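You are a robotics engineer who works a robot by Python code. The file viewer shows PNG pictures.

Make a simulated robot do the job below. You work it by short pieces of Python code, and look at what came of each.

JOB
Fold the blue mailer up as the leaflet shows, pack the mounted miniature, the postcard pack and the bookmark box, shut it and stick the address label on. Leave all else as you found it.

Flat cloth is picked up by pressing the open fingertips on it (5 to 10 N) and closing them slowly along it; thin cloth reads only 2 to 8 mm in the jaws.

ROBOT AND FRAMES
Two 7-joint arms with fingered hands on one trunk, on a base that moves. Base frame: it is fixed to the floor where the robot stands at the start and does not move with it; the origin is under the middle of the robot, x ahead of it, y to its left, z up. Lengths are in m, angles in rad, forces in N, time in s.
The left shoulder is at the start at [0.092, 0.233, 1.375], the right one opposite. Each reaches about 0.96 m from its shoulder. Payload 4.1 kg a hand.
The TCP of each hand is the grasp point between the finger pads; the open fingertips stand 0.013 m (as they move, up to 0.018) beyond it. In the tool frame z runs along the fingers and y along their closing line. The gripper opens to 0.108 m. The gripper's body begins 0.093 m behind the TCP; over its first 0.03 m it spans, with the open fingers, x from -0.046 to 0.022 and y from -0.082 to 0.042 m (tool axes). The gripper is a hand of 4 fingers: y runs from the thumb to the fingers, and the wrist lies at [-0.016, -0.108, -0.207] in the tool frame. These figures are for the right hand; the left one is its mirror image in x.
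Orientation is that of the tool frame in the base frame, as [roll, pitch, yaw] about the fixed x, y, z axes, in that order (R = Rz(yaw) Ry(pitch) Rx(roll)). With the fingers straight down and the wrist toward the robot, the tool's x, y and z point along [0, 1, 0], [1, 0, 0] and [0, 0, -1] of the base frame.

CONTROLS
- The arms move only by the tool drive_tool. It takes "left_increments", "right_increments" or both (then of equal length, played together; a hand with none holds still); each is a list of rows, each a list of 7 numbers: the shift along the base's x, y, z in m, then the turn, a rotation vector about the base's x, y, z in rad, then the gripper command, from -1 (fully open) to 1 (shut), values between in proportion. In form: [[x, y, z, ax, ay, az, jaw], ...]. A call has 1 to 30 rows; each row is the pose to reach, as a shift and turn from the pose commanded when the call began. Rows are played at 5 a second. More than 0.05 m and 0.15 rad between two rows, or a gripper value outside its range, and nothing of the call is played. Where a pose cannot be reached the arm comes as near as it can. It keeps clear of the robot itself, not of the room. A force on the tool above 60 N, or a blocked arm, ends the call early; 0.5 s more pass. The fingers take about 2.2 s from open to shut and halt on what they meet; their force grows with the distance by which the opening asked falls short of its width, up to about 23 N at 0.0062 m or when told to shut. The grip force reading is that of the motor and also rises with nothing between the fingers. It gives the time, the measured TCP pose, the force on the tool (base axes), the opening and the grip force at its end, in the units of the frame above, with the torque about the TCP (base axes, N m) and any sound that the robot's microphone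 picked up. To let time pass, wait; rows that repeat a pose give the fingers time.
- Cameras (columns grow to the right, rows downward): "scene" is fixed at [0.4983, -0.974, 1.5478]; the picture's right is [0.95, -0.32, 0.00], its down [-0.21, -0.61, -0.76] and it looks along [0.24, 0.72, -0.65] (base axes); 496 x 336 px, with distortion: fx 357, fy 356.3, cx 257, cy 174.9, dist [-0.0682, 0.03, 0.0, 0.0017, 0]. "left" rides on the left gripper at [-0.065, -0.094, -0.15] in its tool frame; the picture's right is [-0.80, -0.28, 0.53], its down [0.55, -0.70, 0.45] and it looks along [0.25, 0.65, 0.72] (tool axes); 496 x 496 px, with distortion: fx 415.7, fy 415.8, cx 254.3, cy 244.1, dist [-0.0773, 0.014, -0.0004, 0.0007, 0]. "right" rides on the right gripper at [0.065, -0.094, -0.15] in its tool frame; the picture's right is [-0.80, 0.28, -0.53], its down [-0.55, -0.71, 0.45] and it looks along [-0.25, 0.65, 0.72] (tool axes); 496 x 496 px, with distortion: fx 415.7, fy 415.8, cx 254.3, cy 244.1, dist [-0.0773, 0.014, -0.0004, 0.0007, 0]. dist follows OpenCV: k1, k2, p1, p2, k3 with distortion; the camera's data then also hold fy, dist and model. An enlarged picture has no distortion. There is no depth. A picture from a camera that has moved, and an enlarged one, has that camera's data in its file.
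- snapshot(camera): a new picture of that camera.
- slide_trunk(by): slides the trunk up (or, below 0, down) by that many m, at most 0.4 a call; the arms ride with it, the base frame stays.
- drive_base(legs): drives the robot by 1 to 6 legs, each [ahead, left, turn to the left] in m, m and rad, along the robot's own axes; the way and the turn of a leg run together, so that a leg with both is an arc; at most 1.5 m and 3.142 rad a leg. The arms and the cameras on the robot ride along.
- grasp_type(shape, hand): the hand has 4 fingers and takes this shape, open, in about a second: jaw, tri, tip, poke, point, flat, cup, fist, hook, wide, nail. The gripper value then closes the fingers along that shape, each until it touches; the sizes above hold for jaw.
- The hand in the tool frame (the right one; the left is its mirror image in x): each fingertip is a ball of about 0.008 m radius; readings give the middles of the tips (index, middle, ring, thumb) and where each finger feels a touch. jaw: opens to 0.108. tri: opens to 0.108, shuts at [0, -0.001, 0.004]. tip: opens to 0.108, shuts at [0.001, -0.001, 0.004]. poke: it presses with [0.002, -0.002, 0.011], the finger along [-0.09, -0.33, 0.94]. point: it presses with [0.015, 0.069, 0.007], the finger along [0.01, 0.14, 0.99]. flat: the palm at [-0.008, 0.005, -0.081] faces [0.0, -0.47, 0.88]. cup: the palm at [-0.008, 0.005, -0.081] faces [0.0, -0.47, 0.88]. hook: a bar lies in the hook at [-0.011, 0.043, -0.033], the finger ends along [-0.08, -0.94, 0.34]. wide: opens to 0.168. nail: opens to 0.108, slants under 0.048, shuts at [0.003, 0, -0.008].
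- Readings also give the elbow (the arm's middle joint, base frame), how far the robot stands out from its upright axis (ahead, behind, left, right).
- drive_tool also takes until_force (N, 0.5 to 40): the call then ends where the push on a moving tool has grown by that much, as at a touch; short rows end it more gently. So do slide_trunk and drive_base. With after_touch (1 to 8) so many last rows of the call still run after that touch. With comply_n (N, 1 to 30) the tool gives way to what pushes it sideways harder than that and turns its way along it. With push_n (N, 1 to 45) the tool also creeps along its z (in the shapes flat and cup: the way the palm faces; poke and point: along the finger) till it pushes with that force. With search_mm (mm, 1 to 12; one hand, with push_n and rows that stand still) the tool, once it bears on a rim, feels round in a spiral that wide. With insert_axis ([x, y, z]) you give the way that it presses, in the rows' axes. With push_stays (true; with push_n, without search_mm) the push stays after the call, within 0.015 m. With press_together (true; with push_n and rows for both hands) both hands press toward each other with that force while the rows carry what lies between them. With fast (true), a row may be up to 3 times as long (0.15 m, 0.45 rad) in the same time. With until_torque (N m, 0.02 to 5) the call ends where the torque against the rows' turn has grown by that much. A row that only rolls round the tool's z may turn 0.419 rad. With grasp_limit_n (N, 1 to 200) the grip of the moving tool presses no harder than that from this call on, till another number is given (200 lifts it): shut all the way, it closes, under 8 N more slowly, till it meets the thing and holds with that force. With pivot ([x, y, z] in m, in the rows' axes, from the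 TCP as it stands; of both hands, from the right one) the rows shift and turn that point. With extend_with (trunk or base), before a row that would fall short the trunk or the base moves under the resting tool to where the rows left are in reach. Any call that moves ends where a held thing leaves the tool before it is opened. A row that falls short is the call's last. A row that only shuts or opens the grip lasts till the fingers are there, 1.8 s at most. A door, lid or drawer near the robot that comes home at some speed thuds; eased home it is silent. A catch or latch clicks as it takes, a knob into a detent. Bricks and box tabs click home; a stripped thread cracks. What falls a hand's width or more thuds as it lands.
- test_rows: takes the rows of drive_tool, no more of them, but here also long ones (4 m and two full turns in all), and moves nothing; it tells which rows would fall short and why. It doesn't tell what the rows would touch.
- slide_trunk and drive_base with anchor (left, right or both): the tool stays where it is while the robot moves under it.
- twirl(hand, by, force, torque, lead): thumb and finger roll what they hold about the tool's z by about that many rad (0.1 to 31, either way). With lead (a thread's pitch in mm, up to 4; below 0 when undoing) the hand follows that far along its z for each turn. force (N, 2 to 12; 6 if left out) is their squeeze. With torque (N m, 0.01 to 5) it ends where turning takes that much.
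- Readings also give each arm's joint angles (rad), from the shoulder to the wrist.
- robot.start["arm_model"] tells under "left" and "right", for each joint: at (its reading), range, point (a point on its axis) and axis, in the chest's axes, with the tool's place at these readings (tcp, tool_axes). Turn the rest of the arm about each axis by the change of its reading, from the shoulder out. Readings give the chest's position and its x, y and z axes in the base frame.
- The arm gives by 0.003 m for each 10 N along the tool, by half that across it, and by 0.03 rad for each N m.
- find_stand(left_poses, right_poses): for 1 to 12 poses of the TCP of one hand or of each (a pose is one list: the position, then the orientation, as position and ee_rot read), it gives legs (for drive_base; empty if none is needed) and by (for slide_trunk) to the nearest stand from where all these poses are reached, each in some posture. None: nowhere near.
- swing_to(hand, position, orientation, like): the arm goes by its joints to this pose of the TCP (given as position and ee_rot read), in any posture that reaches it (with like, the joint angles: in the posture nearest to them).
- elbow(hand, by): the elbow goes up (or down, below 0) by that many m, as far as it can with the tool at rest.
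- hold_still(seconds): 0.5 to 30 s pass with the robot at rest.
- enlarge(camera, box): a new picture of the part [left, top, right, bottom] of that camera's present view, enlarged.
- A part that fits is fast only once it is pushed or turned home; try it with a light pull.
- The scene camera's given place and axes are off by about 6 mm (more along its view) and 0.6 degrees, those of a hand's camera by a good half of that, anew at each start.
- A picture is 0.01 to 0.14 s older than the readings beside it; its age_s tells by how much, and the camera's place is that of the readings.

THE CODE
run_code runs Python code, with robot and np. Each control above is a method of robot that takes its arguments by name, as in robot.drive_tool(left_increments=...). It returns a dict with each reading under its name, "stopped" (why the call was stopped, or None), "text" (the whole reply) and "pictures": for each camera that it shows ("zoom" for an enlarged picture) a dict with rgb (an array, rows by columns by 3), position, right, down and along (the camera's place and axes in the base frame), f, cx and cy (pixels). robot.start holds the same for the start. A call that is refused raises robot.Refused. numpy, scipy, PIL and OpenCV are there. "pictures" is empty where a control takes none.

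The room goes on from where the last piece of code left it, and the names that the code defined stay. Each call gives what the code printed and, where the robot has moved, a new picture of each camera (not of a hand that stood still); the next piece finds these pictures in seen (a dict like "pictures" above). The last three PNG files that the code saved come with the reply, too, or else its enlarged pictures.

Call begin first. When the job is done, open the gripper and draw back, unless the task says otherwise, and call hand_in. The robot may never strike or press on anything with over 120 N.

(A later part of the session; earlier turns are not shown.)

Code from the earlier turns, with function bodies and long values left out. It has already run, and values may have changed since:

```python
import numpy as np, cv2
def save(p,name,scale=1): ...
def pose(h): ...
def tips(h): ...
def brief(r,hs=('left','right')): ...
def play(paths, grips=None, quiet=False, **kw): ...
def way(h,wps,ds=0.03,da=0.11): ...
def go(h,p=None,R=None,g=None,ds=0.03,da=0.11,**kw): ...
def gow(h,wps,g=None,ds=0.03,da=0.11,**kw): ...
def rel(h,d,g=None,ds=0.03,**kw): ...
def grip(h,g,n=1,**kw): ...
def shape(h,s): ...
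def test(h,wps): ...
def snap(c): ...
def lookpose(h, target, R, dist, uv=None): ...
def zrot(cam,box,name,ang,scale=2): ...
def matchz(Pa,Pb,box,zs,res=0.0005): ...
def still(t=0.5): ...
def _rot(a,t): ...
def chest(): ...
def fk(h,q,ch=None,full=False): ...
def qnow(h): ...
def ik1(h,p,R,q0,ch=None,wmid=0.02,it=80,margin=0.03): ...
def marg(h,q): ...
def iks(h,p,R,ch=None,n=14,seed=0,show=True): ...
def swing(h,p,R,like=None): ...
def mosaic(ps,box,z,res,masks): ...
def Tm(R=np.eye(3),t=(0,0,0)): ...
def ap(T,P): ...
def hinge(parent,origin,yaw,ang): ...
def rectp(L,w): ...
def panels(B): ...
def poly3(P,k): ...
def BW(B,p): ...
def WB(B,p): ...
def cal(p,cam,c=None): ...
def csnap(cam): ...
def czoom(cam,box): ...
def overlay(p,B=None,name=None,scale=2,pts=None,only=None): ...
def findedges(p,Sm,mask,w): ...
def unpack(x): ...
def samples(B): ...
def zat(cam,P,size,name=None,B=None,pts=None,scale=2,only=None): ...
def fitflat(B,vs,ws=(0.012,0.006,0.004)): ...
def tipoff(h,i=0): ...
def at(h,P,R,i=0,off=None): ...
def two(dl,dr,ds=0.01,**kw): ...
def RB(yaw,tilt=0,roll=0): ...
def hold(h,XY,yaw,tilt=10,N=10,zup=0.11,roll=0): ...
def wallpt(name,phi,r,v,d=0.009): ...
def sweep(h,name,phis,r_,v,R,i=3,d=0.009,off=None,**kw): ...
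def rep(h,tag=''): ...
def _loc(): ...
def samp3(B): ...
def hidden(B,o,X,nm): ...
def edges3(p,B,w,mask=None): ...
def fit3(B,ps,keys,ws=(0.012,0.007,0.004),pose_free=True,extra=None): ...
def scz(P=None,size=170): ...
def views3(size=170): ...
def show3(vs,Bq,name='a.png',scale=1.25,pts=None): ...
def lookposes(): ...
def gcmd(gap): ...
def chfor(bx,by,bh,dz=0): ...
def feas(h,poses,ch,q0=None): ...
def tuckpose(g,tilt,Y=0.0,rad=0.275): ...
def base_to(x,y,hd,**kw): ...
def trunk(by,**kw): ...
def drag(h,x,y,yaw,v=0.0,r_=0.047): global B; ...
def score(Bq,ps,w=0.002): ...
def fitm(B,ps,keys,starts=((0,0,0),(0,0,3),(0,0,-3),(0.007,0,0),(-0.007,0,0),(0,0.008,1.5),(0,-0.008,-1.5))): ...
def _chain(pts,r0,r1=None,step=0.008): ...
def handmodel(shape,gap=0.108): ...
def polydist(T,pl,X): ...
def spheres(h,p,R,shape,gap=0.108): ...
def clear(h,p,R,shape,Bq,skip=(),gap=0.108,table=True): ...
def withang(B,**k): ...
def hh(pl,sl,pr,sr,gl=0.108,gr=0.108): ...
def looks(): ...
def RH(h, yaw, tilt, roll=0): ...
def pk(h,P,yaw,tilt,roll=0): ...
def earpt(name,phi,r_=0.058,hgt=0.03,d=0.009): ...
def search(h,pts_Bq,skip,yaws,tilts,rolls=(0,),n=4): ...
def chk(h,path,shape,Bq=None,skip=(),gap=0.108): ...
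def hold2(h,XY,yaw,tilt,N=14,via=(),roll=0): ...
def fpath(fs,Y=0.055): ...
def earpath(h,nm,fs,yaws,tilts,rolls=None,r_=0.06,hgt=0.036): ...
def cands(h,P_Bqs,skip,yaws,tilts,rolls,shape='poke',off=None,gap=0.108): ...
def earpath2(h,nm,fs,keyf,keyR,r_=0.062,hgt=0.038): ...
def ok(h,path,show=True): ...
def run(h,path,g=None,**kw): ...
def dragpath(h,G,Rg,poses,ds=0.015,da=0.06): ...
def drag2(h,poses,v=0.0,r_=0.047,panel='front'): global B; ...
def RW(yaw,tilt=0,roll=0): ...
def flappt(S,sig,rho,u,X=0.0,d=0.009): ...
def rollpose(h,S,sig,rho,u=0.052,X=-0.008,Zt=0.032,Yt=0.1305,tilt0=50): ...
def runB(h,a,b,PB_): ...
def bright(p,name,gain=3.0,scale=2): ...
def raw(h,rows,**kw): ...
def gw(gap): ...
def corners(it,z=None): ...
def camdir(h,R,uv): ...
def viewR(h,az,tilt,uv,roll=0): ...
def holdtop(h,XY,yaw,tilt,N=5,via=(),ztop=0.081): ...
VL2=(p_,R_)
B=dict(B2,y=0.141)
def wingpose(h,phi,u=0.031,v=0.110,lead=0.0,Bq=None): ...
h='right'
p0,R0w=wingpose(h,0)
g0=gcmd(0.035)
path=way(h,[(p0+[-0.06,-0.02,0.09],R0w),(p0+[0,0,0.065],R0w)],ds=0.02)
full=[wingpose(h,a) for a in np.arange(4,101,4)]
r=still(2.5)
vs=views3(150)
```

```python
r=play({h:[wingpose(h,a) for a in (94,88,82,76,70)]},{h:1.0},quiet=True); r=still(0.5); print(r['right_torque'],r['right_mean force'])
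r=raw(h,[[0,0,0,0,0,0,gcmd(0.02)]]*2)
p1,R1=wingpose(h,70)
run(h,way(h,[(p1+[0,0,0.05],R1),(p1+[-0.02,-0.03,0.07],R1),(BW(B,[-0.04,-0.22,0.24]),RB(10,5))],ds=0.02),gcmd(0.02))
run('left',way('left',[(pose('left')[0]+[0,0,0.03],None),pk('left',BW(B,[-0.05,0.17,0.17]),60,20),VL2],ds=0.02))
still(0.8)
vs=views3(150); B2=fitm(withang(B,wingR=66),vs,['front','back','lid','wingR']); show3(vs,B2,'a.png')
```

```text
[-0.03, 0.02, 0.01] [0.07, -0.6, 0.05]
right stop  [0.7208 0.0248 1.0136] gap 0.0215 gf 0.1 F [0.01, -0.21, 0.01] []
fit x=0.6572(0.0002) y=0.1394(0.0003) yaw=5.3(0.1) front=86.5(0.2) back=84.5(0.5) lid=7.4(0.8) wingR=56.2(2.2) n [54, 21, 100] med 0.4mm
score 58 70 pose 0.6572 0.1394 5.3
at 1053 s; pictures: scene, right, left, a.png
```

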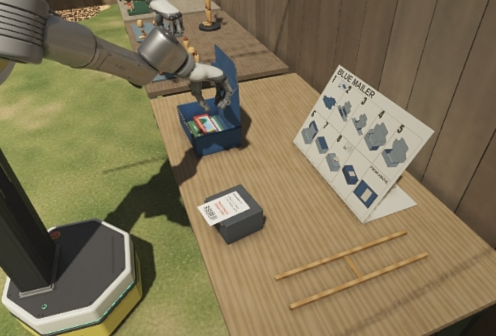

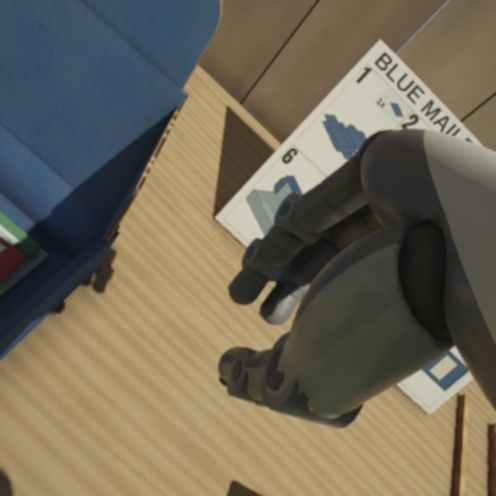

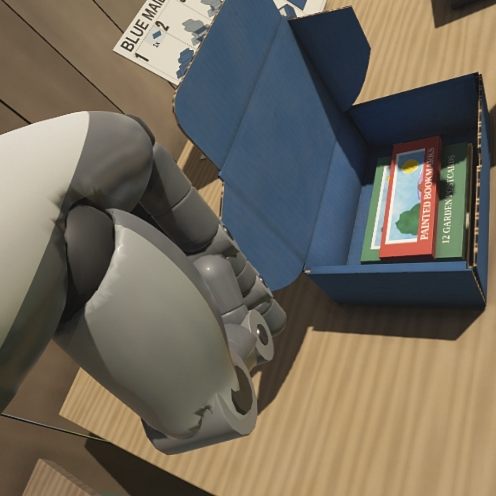

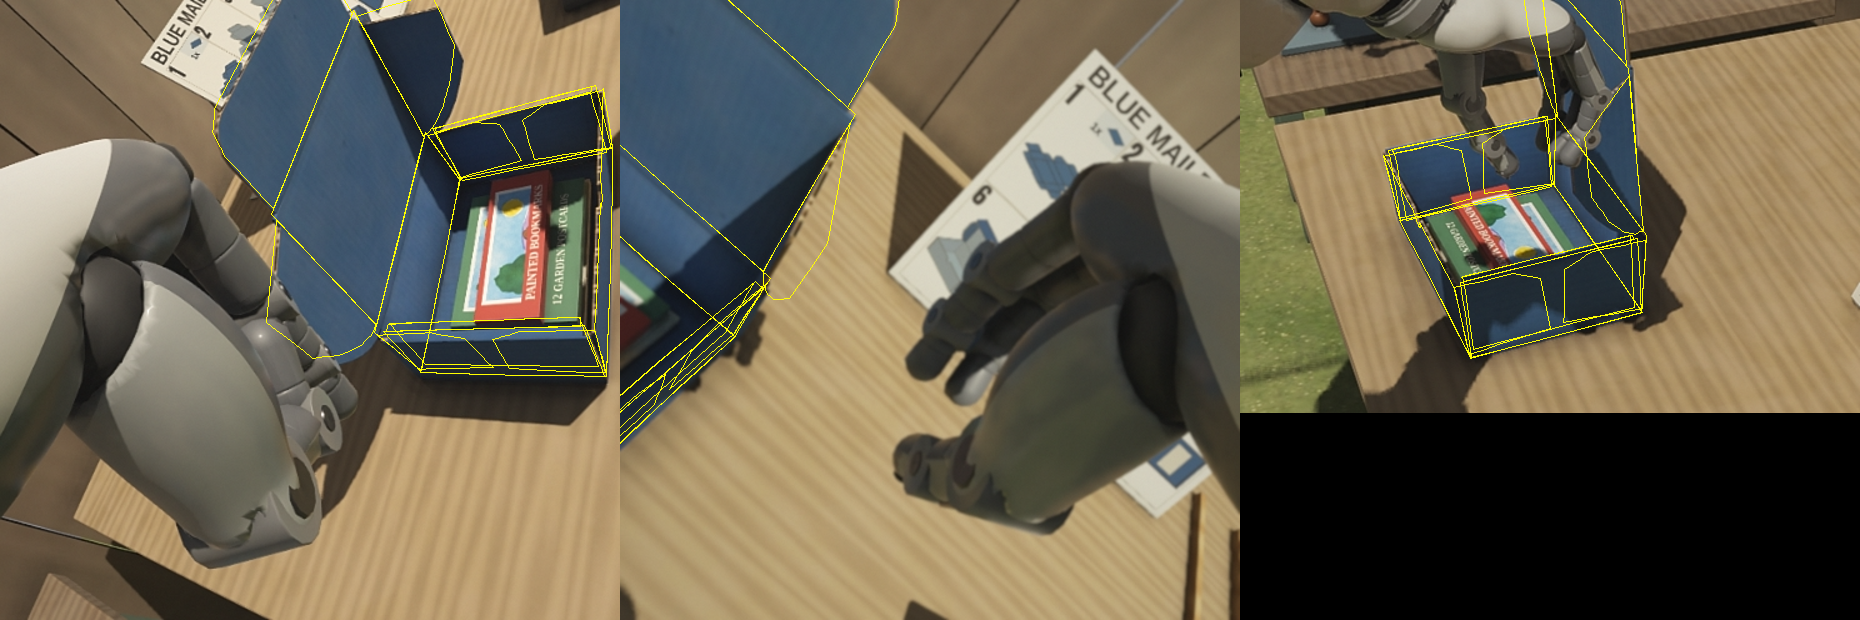

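```python
B=withang(dict(B2,y=0.141,yaw=5.7),wingR=67,back=85.3,lid=6.8)
shape('right','poke'); shape('left','jaw'); still(0.5)
run('left',way('left',[(BW(B,[-0.08,0.30,0.26]),RW(-30,5))]),gcmd(0.035))
r=base_to(-0.03,0.0,4); still(0.5)
holdtop('right',(-0.045,-0.1175),60,20,N=6,via=[(-0.05,-0.19,0.17)],ztop=0.079)
h='left'; p0,R0w=wingpose(h,0); g0=gcmd(0.035)
path=way(h,[(p0+[-0.06,0.02,0.09],R0w),(p0+[0,0,0.065],R0w)],ds=0.02); print(chk(h,path,'jaw',gap=0.07))
run(h,path,g0); r=still(0.8); brief(r); print(WB(B,tips(h)))
vs=views3(150); show3(vs,B,'a.png')
```

```text
right poke [[0.0027, 0.0055, 0.0043], [-0.0098, -0.0035, -0.0456], [-0.0274, -0.0068, -0.0561], [0.0061, -0.0016, -0.0434]] None
left jaw [[-0.0058, 0.0583, 0.0052], [0.0094, 0.0544, 0.0048], [0.0275, 0.0521, 0.0016], [0.0069, -0.0581, 0.0033]] None
base [-0.0281, 0.0024, 0.07] None
approach clearance (0.0117, 'itip', 'stripR')
touch
hold right [-0.0455 -0.1182  0.084 ] [-0.28, -0.45, 5.59]
(0.0353, 'itip', 'tuck')
t=1073.8 stop=None
  l p=[0.7226 0.29   1.0782] e=[177.8  -0.1  95.7] F=[ 0.1 -0.4  0.3] gap=0.0349 gf=0.0
  r p=[0.6259 0.0169 0.9081] e=[159.9   0.1 155.8] F=[0.8 1.7 5.7] gap=0.0000 gf=0.0
  | left_mean force: [-0.13, -0.2, 0.13]
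  | right_mean force: [0.76, 1.1, 5.61]
  | right_touch: [[-0.0006, 0.003, 0.0102], -, -, -]
[[0.1051 0.1348 0.2544]
 [0.1051 0.1518 0.2545]
 [0.1061 0.1692 0.2579]
 [0.054  0.1435 0.2533]]
at 1074 s; pictures: scene, right, left, a.png
```

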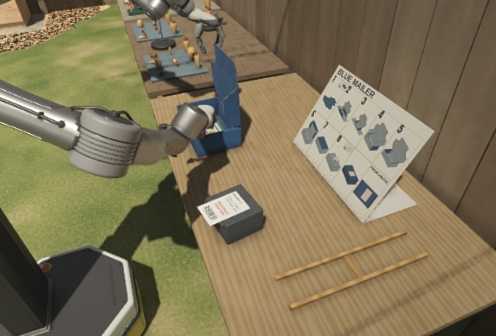

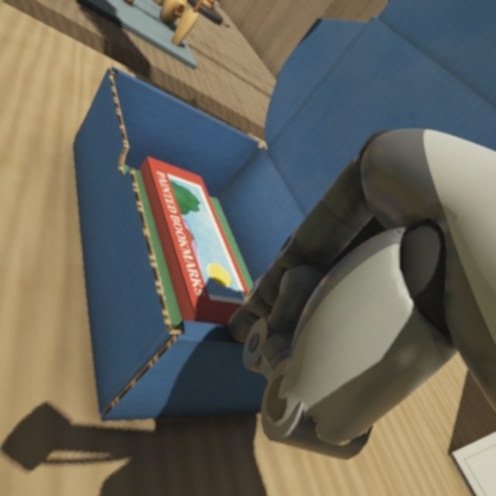

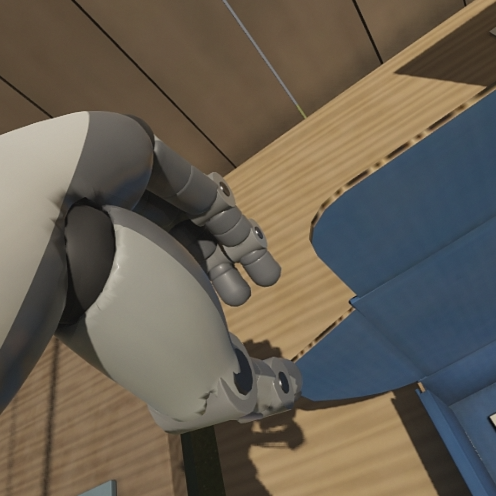

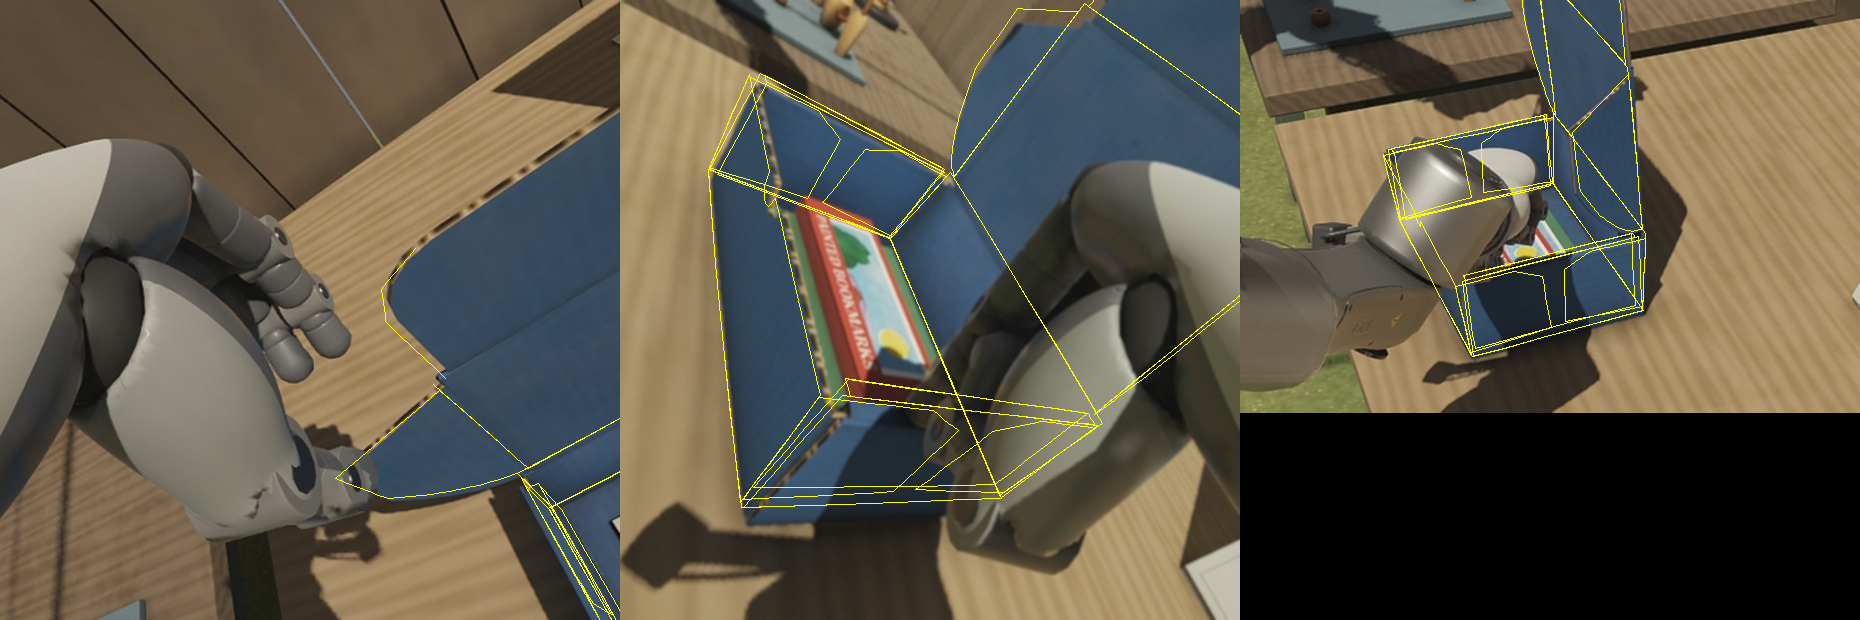

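```python
r=run(h,way(h,[(p0,R0w)],ds=0.01),g0,until_force=2); print(r['stopped'])
r=raw(h,[[0,0,0,0,0,0,gcmd(0.015)],[0,0,0,0,0,0,1.0],[0,0,0,0,0,0,1.0]],grasp_limit_n=20)
r=still(0.5); brief(r); print(WB(B,tips(h)))
full=[wingpose(h,a) for a in np.arange(4,101,4)]
r=run(h,full,1.0); r=still(2.5); brief(r); print(qnow(h),r['left_torque'])
vs=views3(150); show3(vs,withang(B,wingL=100),'a.png')
```

```text
None
left stop  [0.7245 0.2904 1.0154] gap 0.0003 gf 19.6 F [0.1, 0.0, 0.14] []
t=1080.0 stop=None
  l p=[0.7246 0.2904 1.0154] e=[177.8  -0.1  95.7] F=[ 0.1 -0.6  0. ] gap=0.0003 gf=20.2
  r p=[0.6243 0.0149 0.9057] e=[159.9  -0.1 155.8] F=[-0.9 -1.1  5. ] gap=0.0000 gf=0.0
  | left_mean force: [0.23, -0.38, -0.01]
  | left_touch: [[-0.0069, 0.0006, 0.005], [0.0093, 0.0002, 0.0037], [0.0276, -0.0007, 0.0005], [-0.001, -0.0021, 0.0029]]
  | right_mean force: [-1.33, -1.28, 4.74]
  | right_touch: [[0.0018, 0.0034, 0.0104], -, -, -]
[[0.0883 0.135  0.1896]
 [0.0887 0.1515 0.1898]
 [0.0867 0.1695 0.195 ]
 [0.0742 0.1406 0.1916]]
t=1088.0 stop=None
  l p=[0.6944 0.2504 1.0125] e=[-179.9    1.9 -164.4] F=[-0.5  0.5  1.8] gap=0.0003 gf=19.1
  r p=[0.6258 0.0152 0.9075] e=[159.9  -0.1 155.8] F=[-0.1  0.   4.6] gap=0.0000 gf=0.1
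  | left_mean force: [-0.5, -0.1, 1.94]
  | left_touch: [[-0.0089, 0.0002, 0.0035], [0.0089, 0.001, 0.0044], [0.0278, 0.0005, 0.0], [0.0001, -0.0023, 0.0031]]
  | right_mean force: [0.31, -0.2, 4.52]
  | right_touch: [[0.0003, 0.0014, 0.0105], -, -, -]
[ 1.319  0.473 -1.363  1.148  1.15  -1.939  2.691] [0.04, -0.02, -0.09]
at 1088 s; pictures: scene, left, a.png
```

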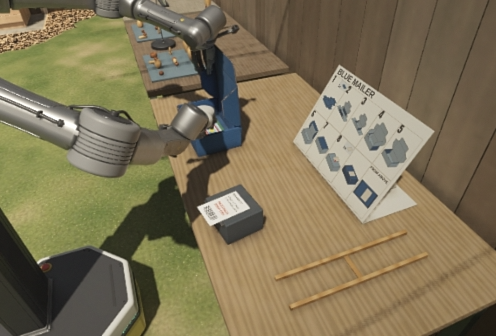

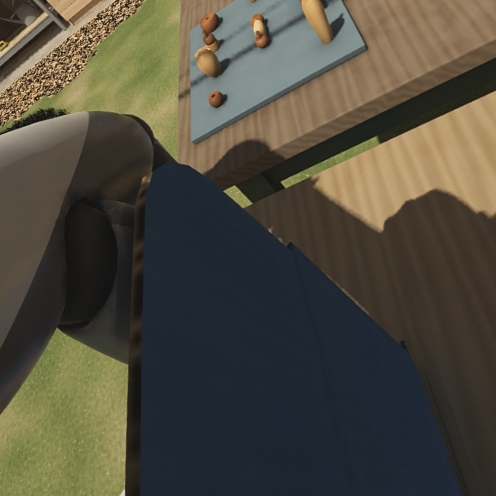

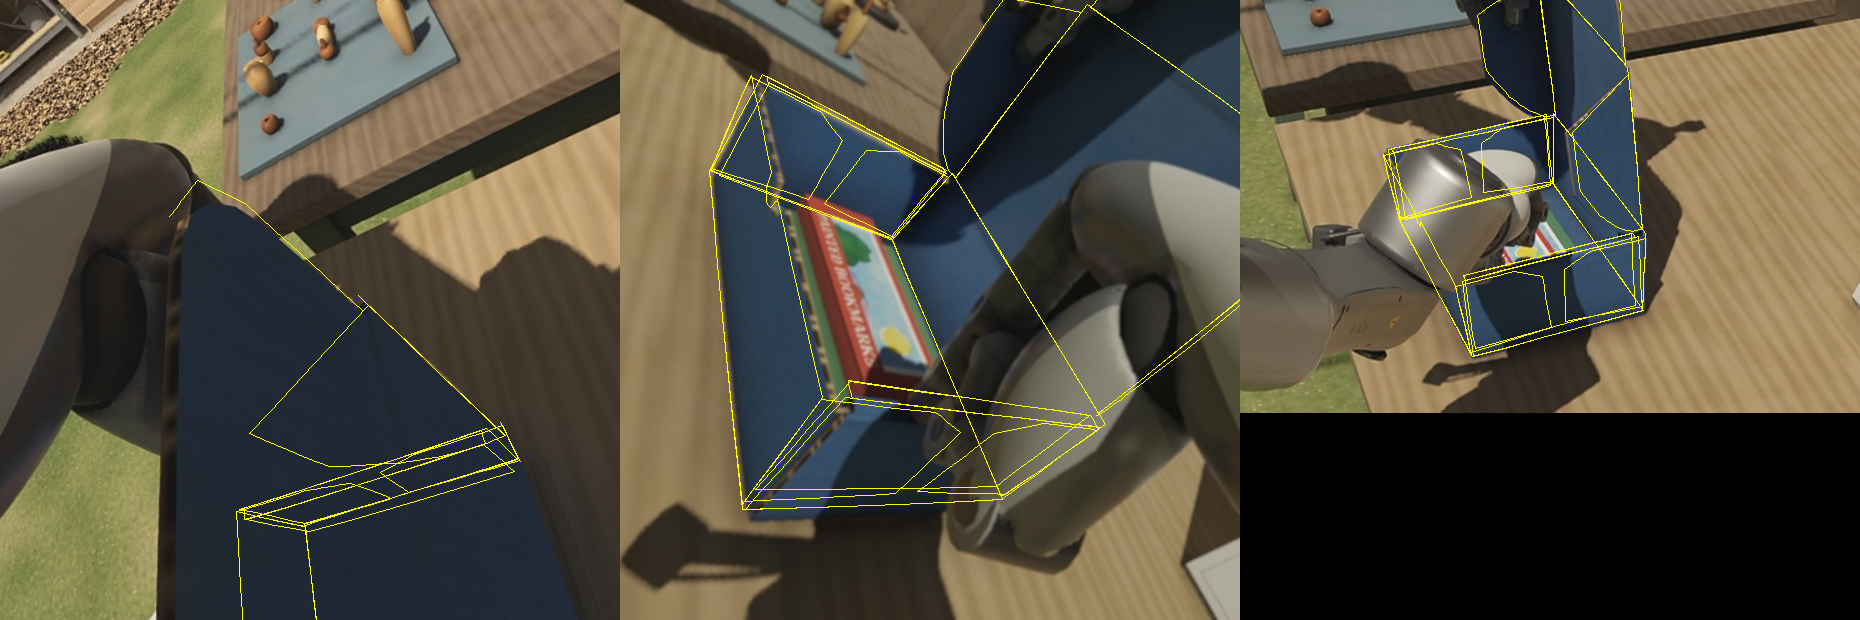

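```python
r=play({h:[wingpose(h,a) for a in (94,88,82,76,70)]},{h:1.0},quiet=True); r=still(0.5); print(r['left_torque'],r['left_mean force'])
r=raw(h,[[0,0,0,0,0,0,gcmd(0.02)]]*2)
p1,R1=wingpose(h,70)
run(h,way(h,[(p1+[0,0,0.05],R1),(p1+[-0.02,0.03,0.07],R1),(BW(B,[-0.08,0.24,0.26]),RB(-15,5))],ds=0.02),gcmd(0.02))
run('right',way('right',[(pose('right')[0]+[0,0,0.03],None),pk('right',BW(B,[-0.06,-0.17,0.17]),60,20),(BW(B,[-0.10,-0.24,0.24]),RB(30,5))],ds=0.02))
r=base_to(-0.08,0.09,5); still(0.5)
R_,yw,el=viewR('left',B['yaw']-75,25,(380,200)); p_=lookpose('left',BW(B,[0.03,0,0.16]),R_,0.50,(380,200)); print(p_,WB(B,p_),yw,el,clear('left',p_,R_,'jaw',B))
R2,yw,el=viewR('right',B['yaw']+50,15,(110,230)); p2=lookpose('right',BW(B,[0.03,0,0.14]),R2,0.50,(110,230)); print(p2,WB(B,p2),yw,el)
print(feas('left',[(p_,R_)],chest(),qnow('left')),feas('right',[(p2,R2)],chest(),qnow('right')))
```

```text
[0.01, 0.05, -0.08] [0.15, -1.89, -0.12]
left stop  [0.6965 0.27   1.0144] gap 0.02 gf 0.1 F [0.0, -0.64, -0.29] []
base [-0.0817, 0.0943, 0.087] None
[0.6495 0.4497 1.1153] [0.023  0.308  0.2943] -66.21202620169508 -27.459473304150315 (0.1344, 'oth', 'wingL')
[ 0.6079 -0.1007  1.1752] [-0.0731 -0.2356  0.3542] 52.33013396186385 -42.033487044633226
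['0.85/j4'] ['0.35/j3']
at 1103 s; pictures: scene, right, left
```

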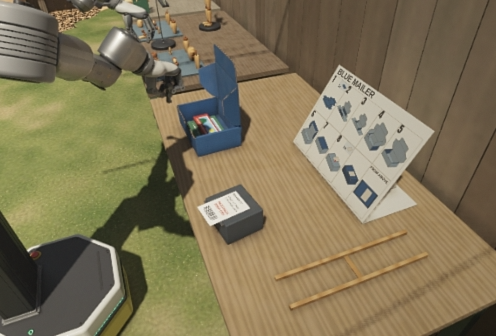

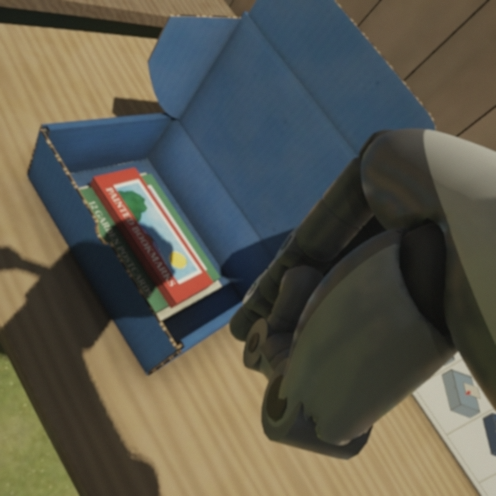

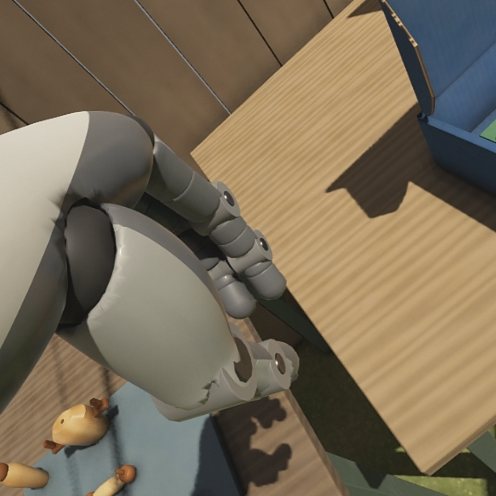

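```python
R_,yw,el=viewR('left',B['yaw']-72,22,(380,200)); p_=lookpose('left',BW(B,[0.03,0,0.15]),R_,0.47,(380,200)); VL3=(p_,R_)
run('left',way('left',[VL3])); shape('right','jaw'); still(0.8)
B=withang(B,wingL=67)
vs=[csnap('left'),csnap('right'),zat('scene',BW(B,[0.03,0,0.14]),190)]; B2=fitm(B,vs,['front','back','lid','tuck','wingL','wingR']); show3(vs,B2,'a.png')
```

```text
right jaw [[0.0078, 0.0572, 0.0052], [-0.0104, 0.0584, 0.0042], [-0.0283, 0.0537, 0.0005], [-0.0073, -0.0579, 0.0033]] None
fit x=0.6592(0.0003) y=0.1401(0.0002) yaw=4.9(0.1) front=86.8(0.7) back=85.6(0.4) lid=6.7(0.7) tuck=2.4(0.7) wingL=64.5(0.9) wingR=74.1(0.7) n [35, 84, 82] med 0.5mm
score 44 46 pose 0.6592 0.1401 4.9
at 1107 s; pictures: scene, right, left, a.png
```

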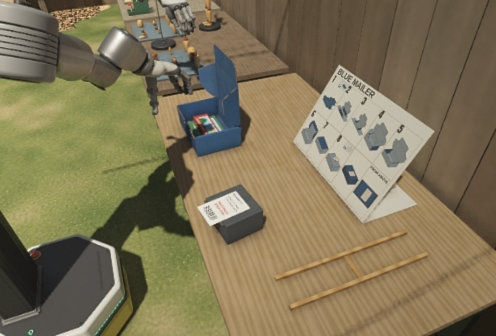

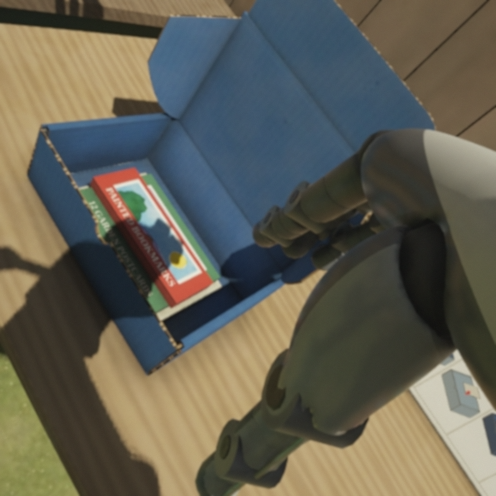

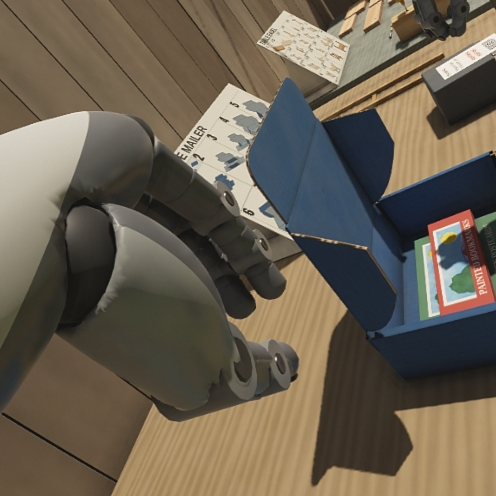

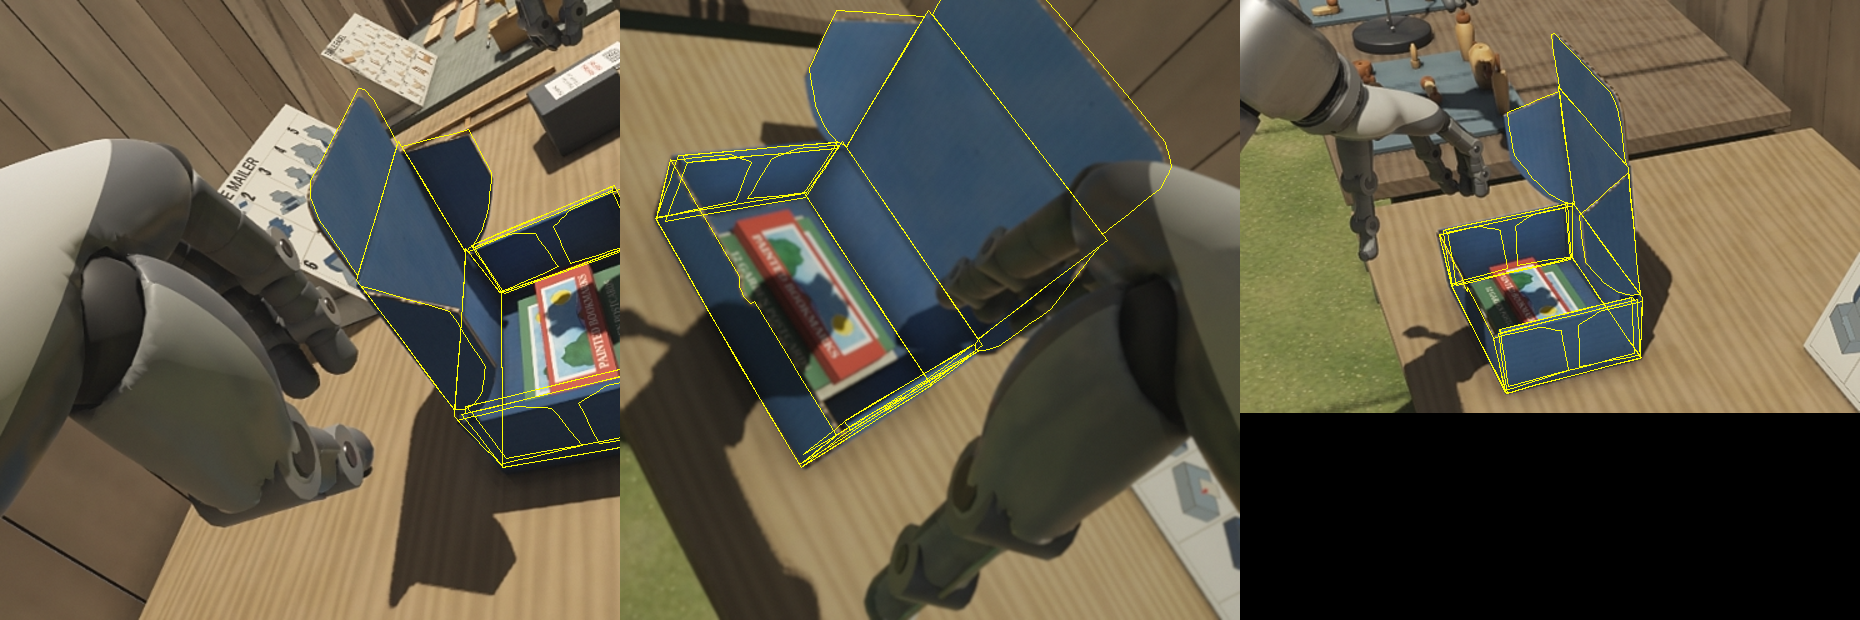

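```python
B=withang(dict(B2,yaw=5.2,y=0.1405),wingL=69,wingR=70)
def tkpose(lid,phi,tilt,u=0.052,Y=0.004,back=None):
    Bq=withang(B,lid=lid,tuck=phi,back=B['ang']['back'] if back is None else back); T=panels(Bq)['tuck'][0]
    return at('right',ap(T,[u,Y,0]),RB(0,tilt),off=[0.001,0,0.0035]),Bq
keys=np.array([[6.7,2.4,4.5],[11,10,27],[14,20,44],[16,40,60],[16,60,72],[16,80,82],[16,97,88]])
def tkpath(keys,n=(4,4,5,4,4,3)):
    out=[]
    for a,b,m in zip(keys[:-1],keys[1:],n):
        for k in range(1,m+1): out.append(a+(b-a)*k/m)
    return out
KP=tkpath(keys)
for k in keys:
    (p,R),Bq=tkpose(*k); print(k,WB(B,p),clear('right',p,R,'jaw',Bq,skip=[('itip','tuck'),('ttip','tuck'),('oth','tuck')],gap=0.002),hh(pose('left'),'jaw',(p,R),'jaw',0.02,0.002))
print(feas('right',[tkpose(*k)[0] for k in keys],chest(),qnow('right')))
(p0,R0t),_=tkpose(*keys[0])
app=way('right',[(BW(B,[-0.05,-0.12,0.34]),RB(10,5)),(p0+[0,0,0.06],R0t)],ds=0.025); print(chk('right',app,'jaw',gap=0.04),ok('right',app+[(p0,R0t)]+[tkpose(*k)[0] for k in KP]))
```

```text
[6.7 2.4 4.5] [0.0743 0.003  0.287 ] (0.0086, 'idx', 'tuck') 0.1834
[11. 10. 27.] [0.051  0.003  0.2837] (0.0054, 'idx', 'tuck') 0.193
[14. 20. 44.] [0.0315 0.003  0.2774] (0.0042, 'idx', 'tuck') 0.213
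[16. 40. 60.] [0.0106 0.003  0.2627] (0.006, 'idx', 'tuck') 0.2293
[16. 60. 72.] [0.0017 0.003  0.2461] (0.0084, 'idx', 'tuck') 0.2309
[16. 80. 82.] [-0.0011  0.003   0.2277] (0.0069, 'th', 'tuck') 0.2341
[16. 97. 88.] [0.0016 0.003  0.2122] (0.004, 'th', 'tuck') 0.2373
['0.89/j6', '0.78/j6', '0.81/j2', '0.72/j2', '0.70/j2', '0.68/j2', '0.59/j7']
(0.0331, 'oth', 'tuck') True
at 1107 s; pictures: scene
```

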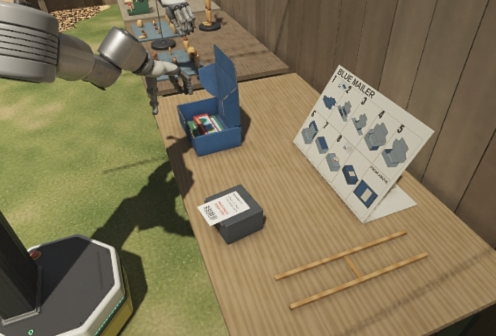

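```python
h='right'; g0=gcmd(0.035)
run(h,app,g0); still(0.5); print(WB(B,tips(h)))
r=run(h,way(h,[(p0,R0t)],ds=0.01),g0,until_force=2); print(r['stopped'])
r=raw(h,[[0,0,0,0,0,0,gcmd(0.015)],[0,0,0,0,0,0,1.0],[0,0,0,0,0,0,1.0]],grasp_limit_n=20)
r=still(0.5); brief(r,(h,)); print(WB(B,tips(h)))
r=run(h,[tkpose(*k)[0] for k in KP[:13]],1.0); r=still(0.6); brief(r,(h,)); print(r['right_torque'],KP[12])
Bq=tkpose(*KP[12])[1]
vs=[csnap('left'),csnap('right'),zat('scene',BW(B,[0.03,0,0.14]),190)]; show3(vs,Bq,'a.png')
```

```text
[[ 0.0999  0.0124  0.3455]
 [ 0.0992 -0.0065  0.3452]
 [ 0.1004 -0.0242  0.3489]
 [ 0.0482  0.0015  0.342 ]]
None
right stop  [0.7323 0.151  1.108 ] gap 0.0002 gf 19.7 F [0.09, -0.26, -0.01] []
t=1117.9 stop=None
  r p=[0.732  0.1514 1.108 ] e=[175.6   0.2  95.3] F=[0.4 0.3 0.2] gap=0.0002 gf=20.3
  | left_mean force: [-0.15, -0.56, 0.05]
  | right_mean force: [0.42, -0.29, -0.42]
  | right_touch: [[0.0095, -0.0009, 0.0038], [-0.0108, -0.0009, 0.0046], [-0.0272, -0.0013, 0.0016], [0.0007, -0.0043, 0.0031]]
[[ 0.0778  0.0125  0.2835]
 [ 0.0785 -0.006   0.2825]
 [ 0.0785 -0.0229  0.2866]
 [ 0.0642  0.0046  0.2839]]
t=1121.6 stop=None
  r p=[0.6666 0.1448 1.0899] e=[119.6  -0.3  95.6] F=[-2.8  1.4  9.7] gap=0.0002 gf=20.2
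  | left_mean force: [-0.22, 0.41, -0.28]
  | right_mean force: [-3.34, 1.54, 9.81]
  | right_touch: [[0.0057, 0.0033, 0.0012], [-0.0096, 0.0003, 0.0031], [-0.0284, 0.0014, -0.001], [0.0002, -0.0022, 0.0051]]
[-0.16, 0.03, 0.07] [16. 40. 60.]
at 1122 s; pictures: scene, right, a.png
```

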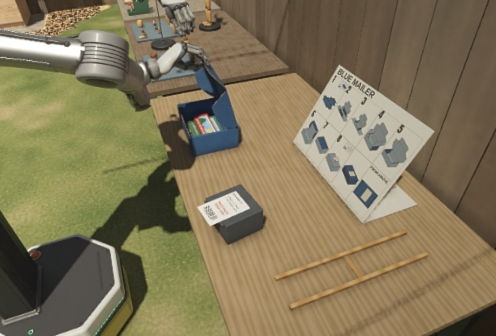

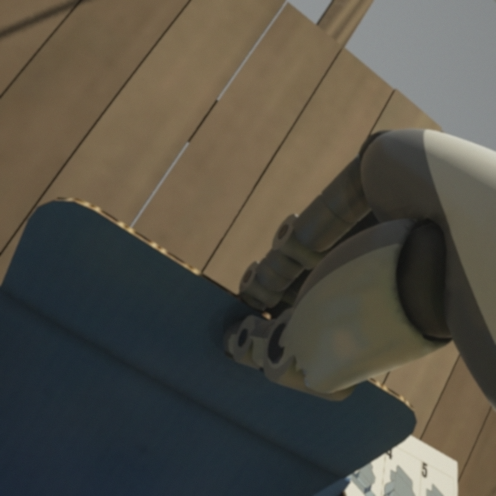

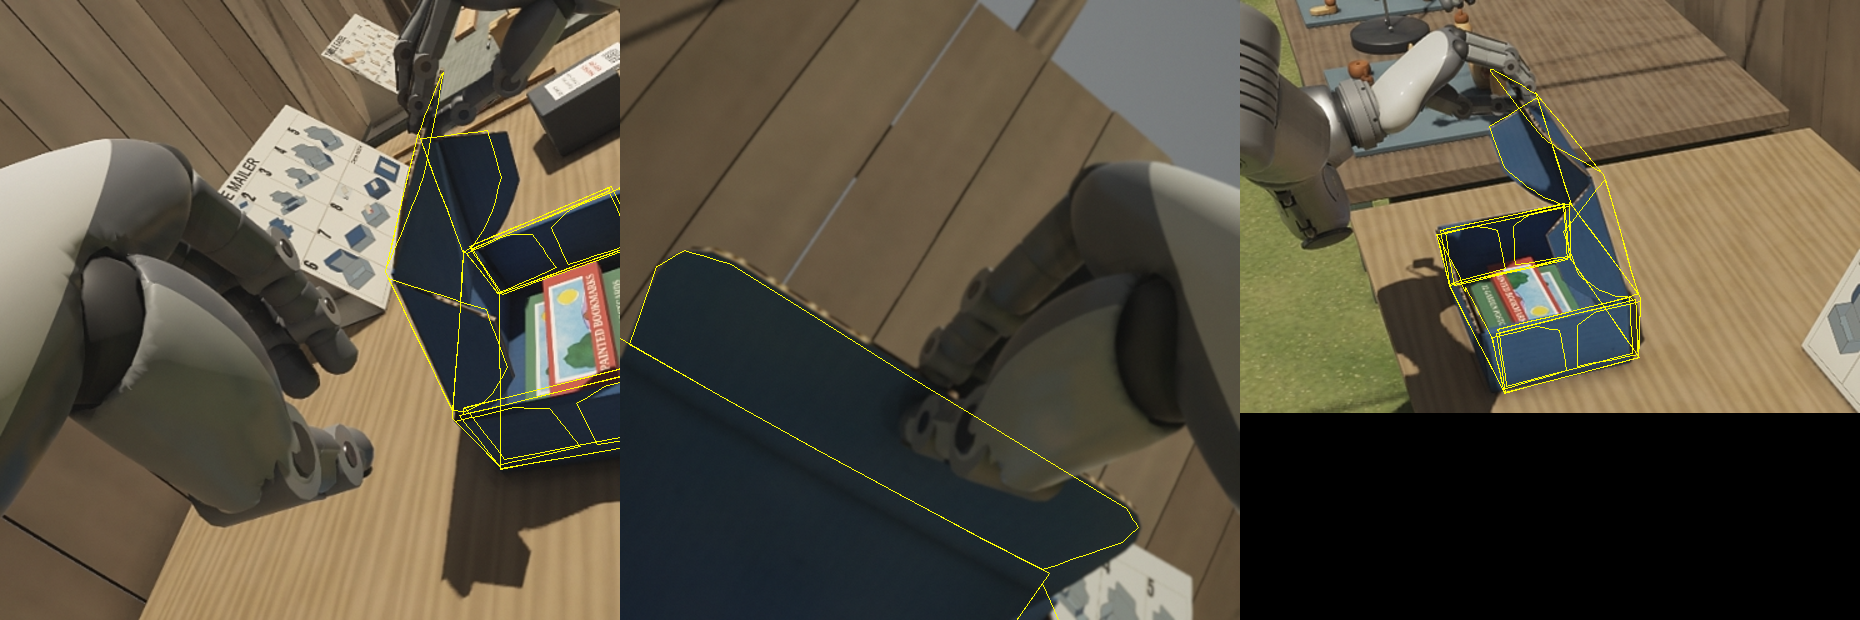

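```python
Bf=fitm(withang(Bq,lid=22,tuck=25),vs,['back','lid','tuck'],starts=((0,0,0),(-0.008,0,0),(-0.012,0,2),(-0.008,0,-2)))
show3(vs,Bf,'a.png'); save(vs[2],'b.png',2)
r=still(0.6); print(r['right_mean force'],r['right_torque'])
```

```text
fit x=0.6614(0.0011) y=0.1418(0.0004) yaw=2.3(0.1) back=93.3(0.9) lid=8.9(0.9) tuck=38.7(1.2) n [26, 8, 64] med 0.3mm
score 22 40 pose 0.6614 0.1418 2.3
[-2.87, 1.59, 9.4] [-0.16, 0.06, 0.08]
at 1122 s; pictures: scene, a.png, b.png
```

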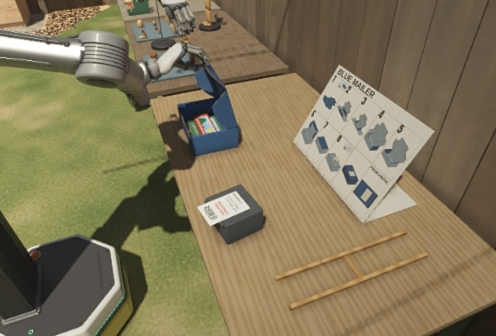

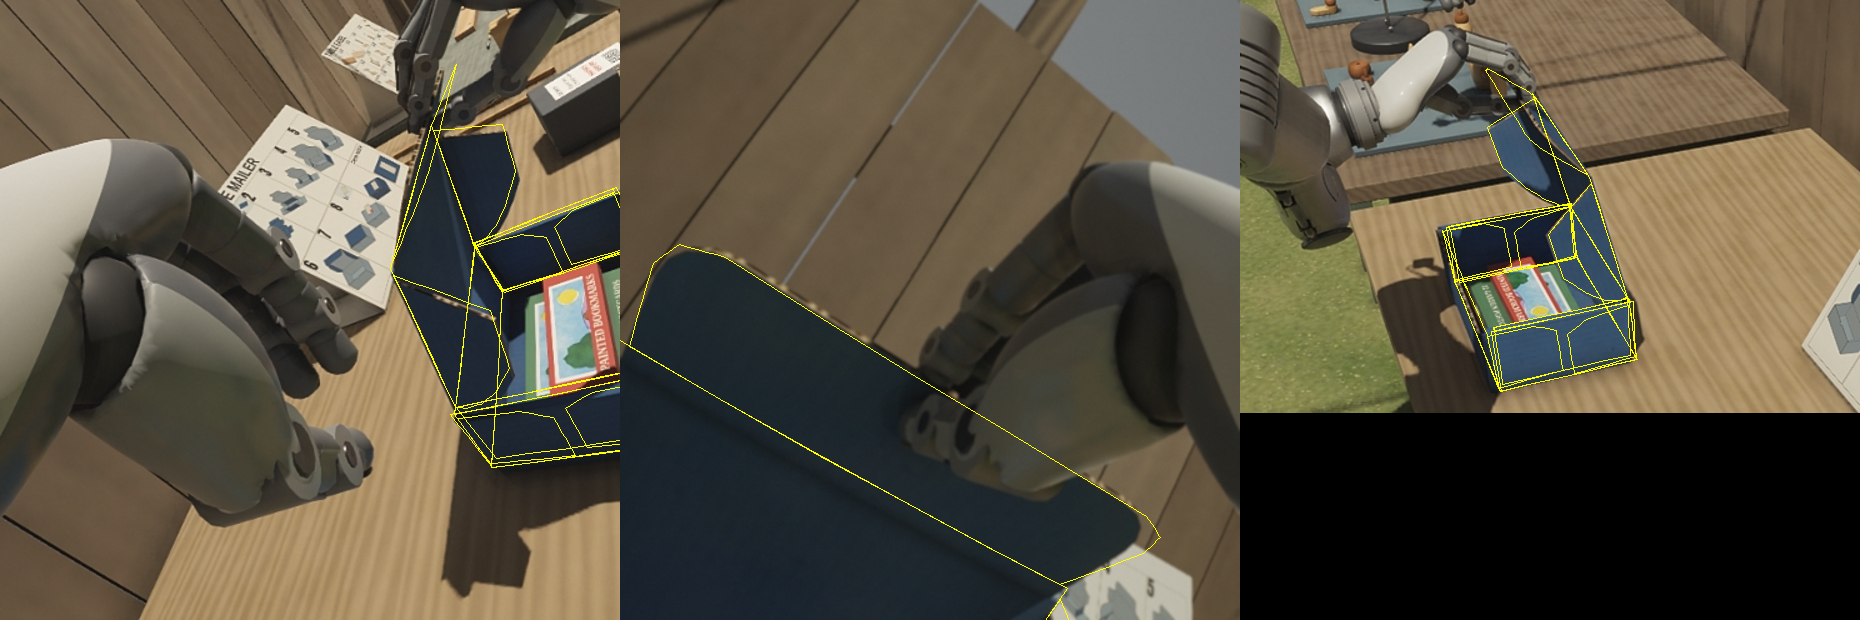

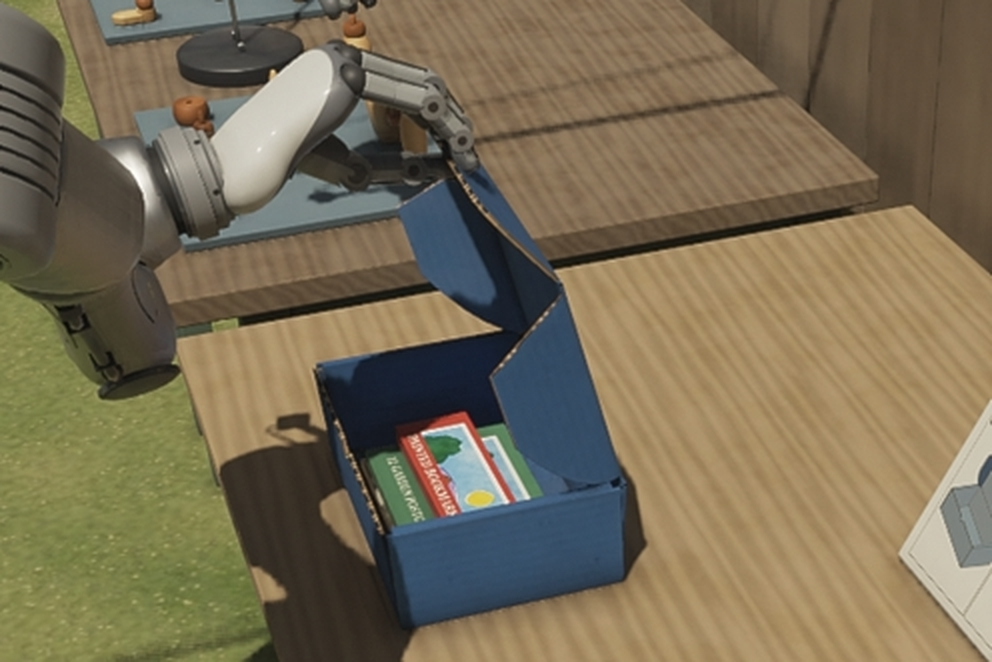

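```python
B=dict(B,y=0.142,yaw=4.2,x=0.657)
r=run(h,[tkpose(*k)[0] for k in KP[13:21]],1.0); r=still(0.6); brief(r,(h,)); print(r['right_torque'],KP[20])
Bq=tkpose(*KP[20])[1]
vs=[csnap('left'),csnap('right'),zat('scene',BW(B,[0.03,0,0.14]),190)]; show3(vs,Bq,'a.png'); save(vs[2],'b.png',2)
```

```text
t=1124.9 stop=None
  r p=[0.6576 0.1459 1.0461] e=[98.2 -0.3 94.7] F=[-1.   0.8  4.6] gap=0.0002 gf=20.1
  | left_mean force: [-0.07, 0.12, -0.12]
  | right_mean force: [-1.44, 0.89, 5.27]
  | right_touch: [[0.0086, 0.0003, 0.0064], [-0.0099, 0.001, 0.0044], [-0.0275, 0.0, -0.0002], [0.0011, -0.0037, 0.0018]]
[-0.09, -0.06, -0.01] [16. 80. 82.]
at 1125 s; pictures: scene, right, a.png, b.png
```

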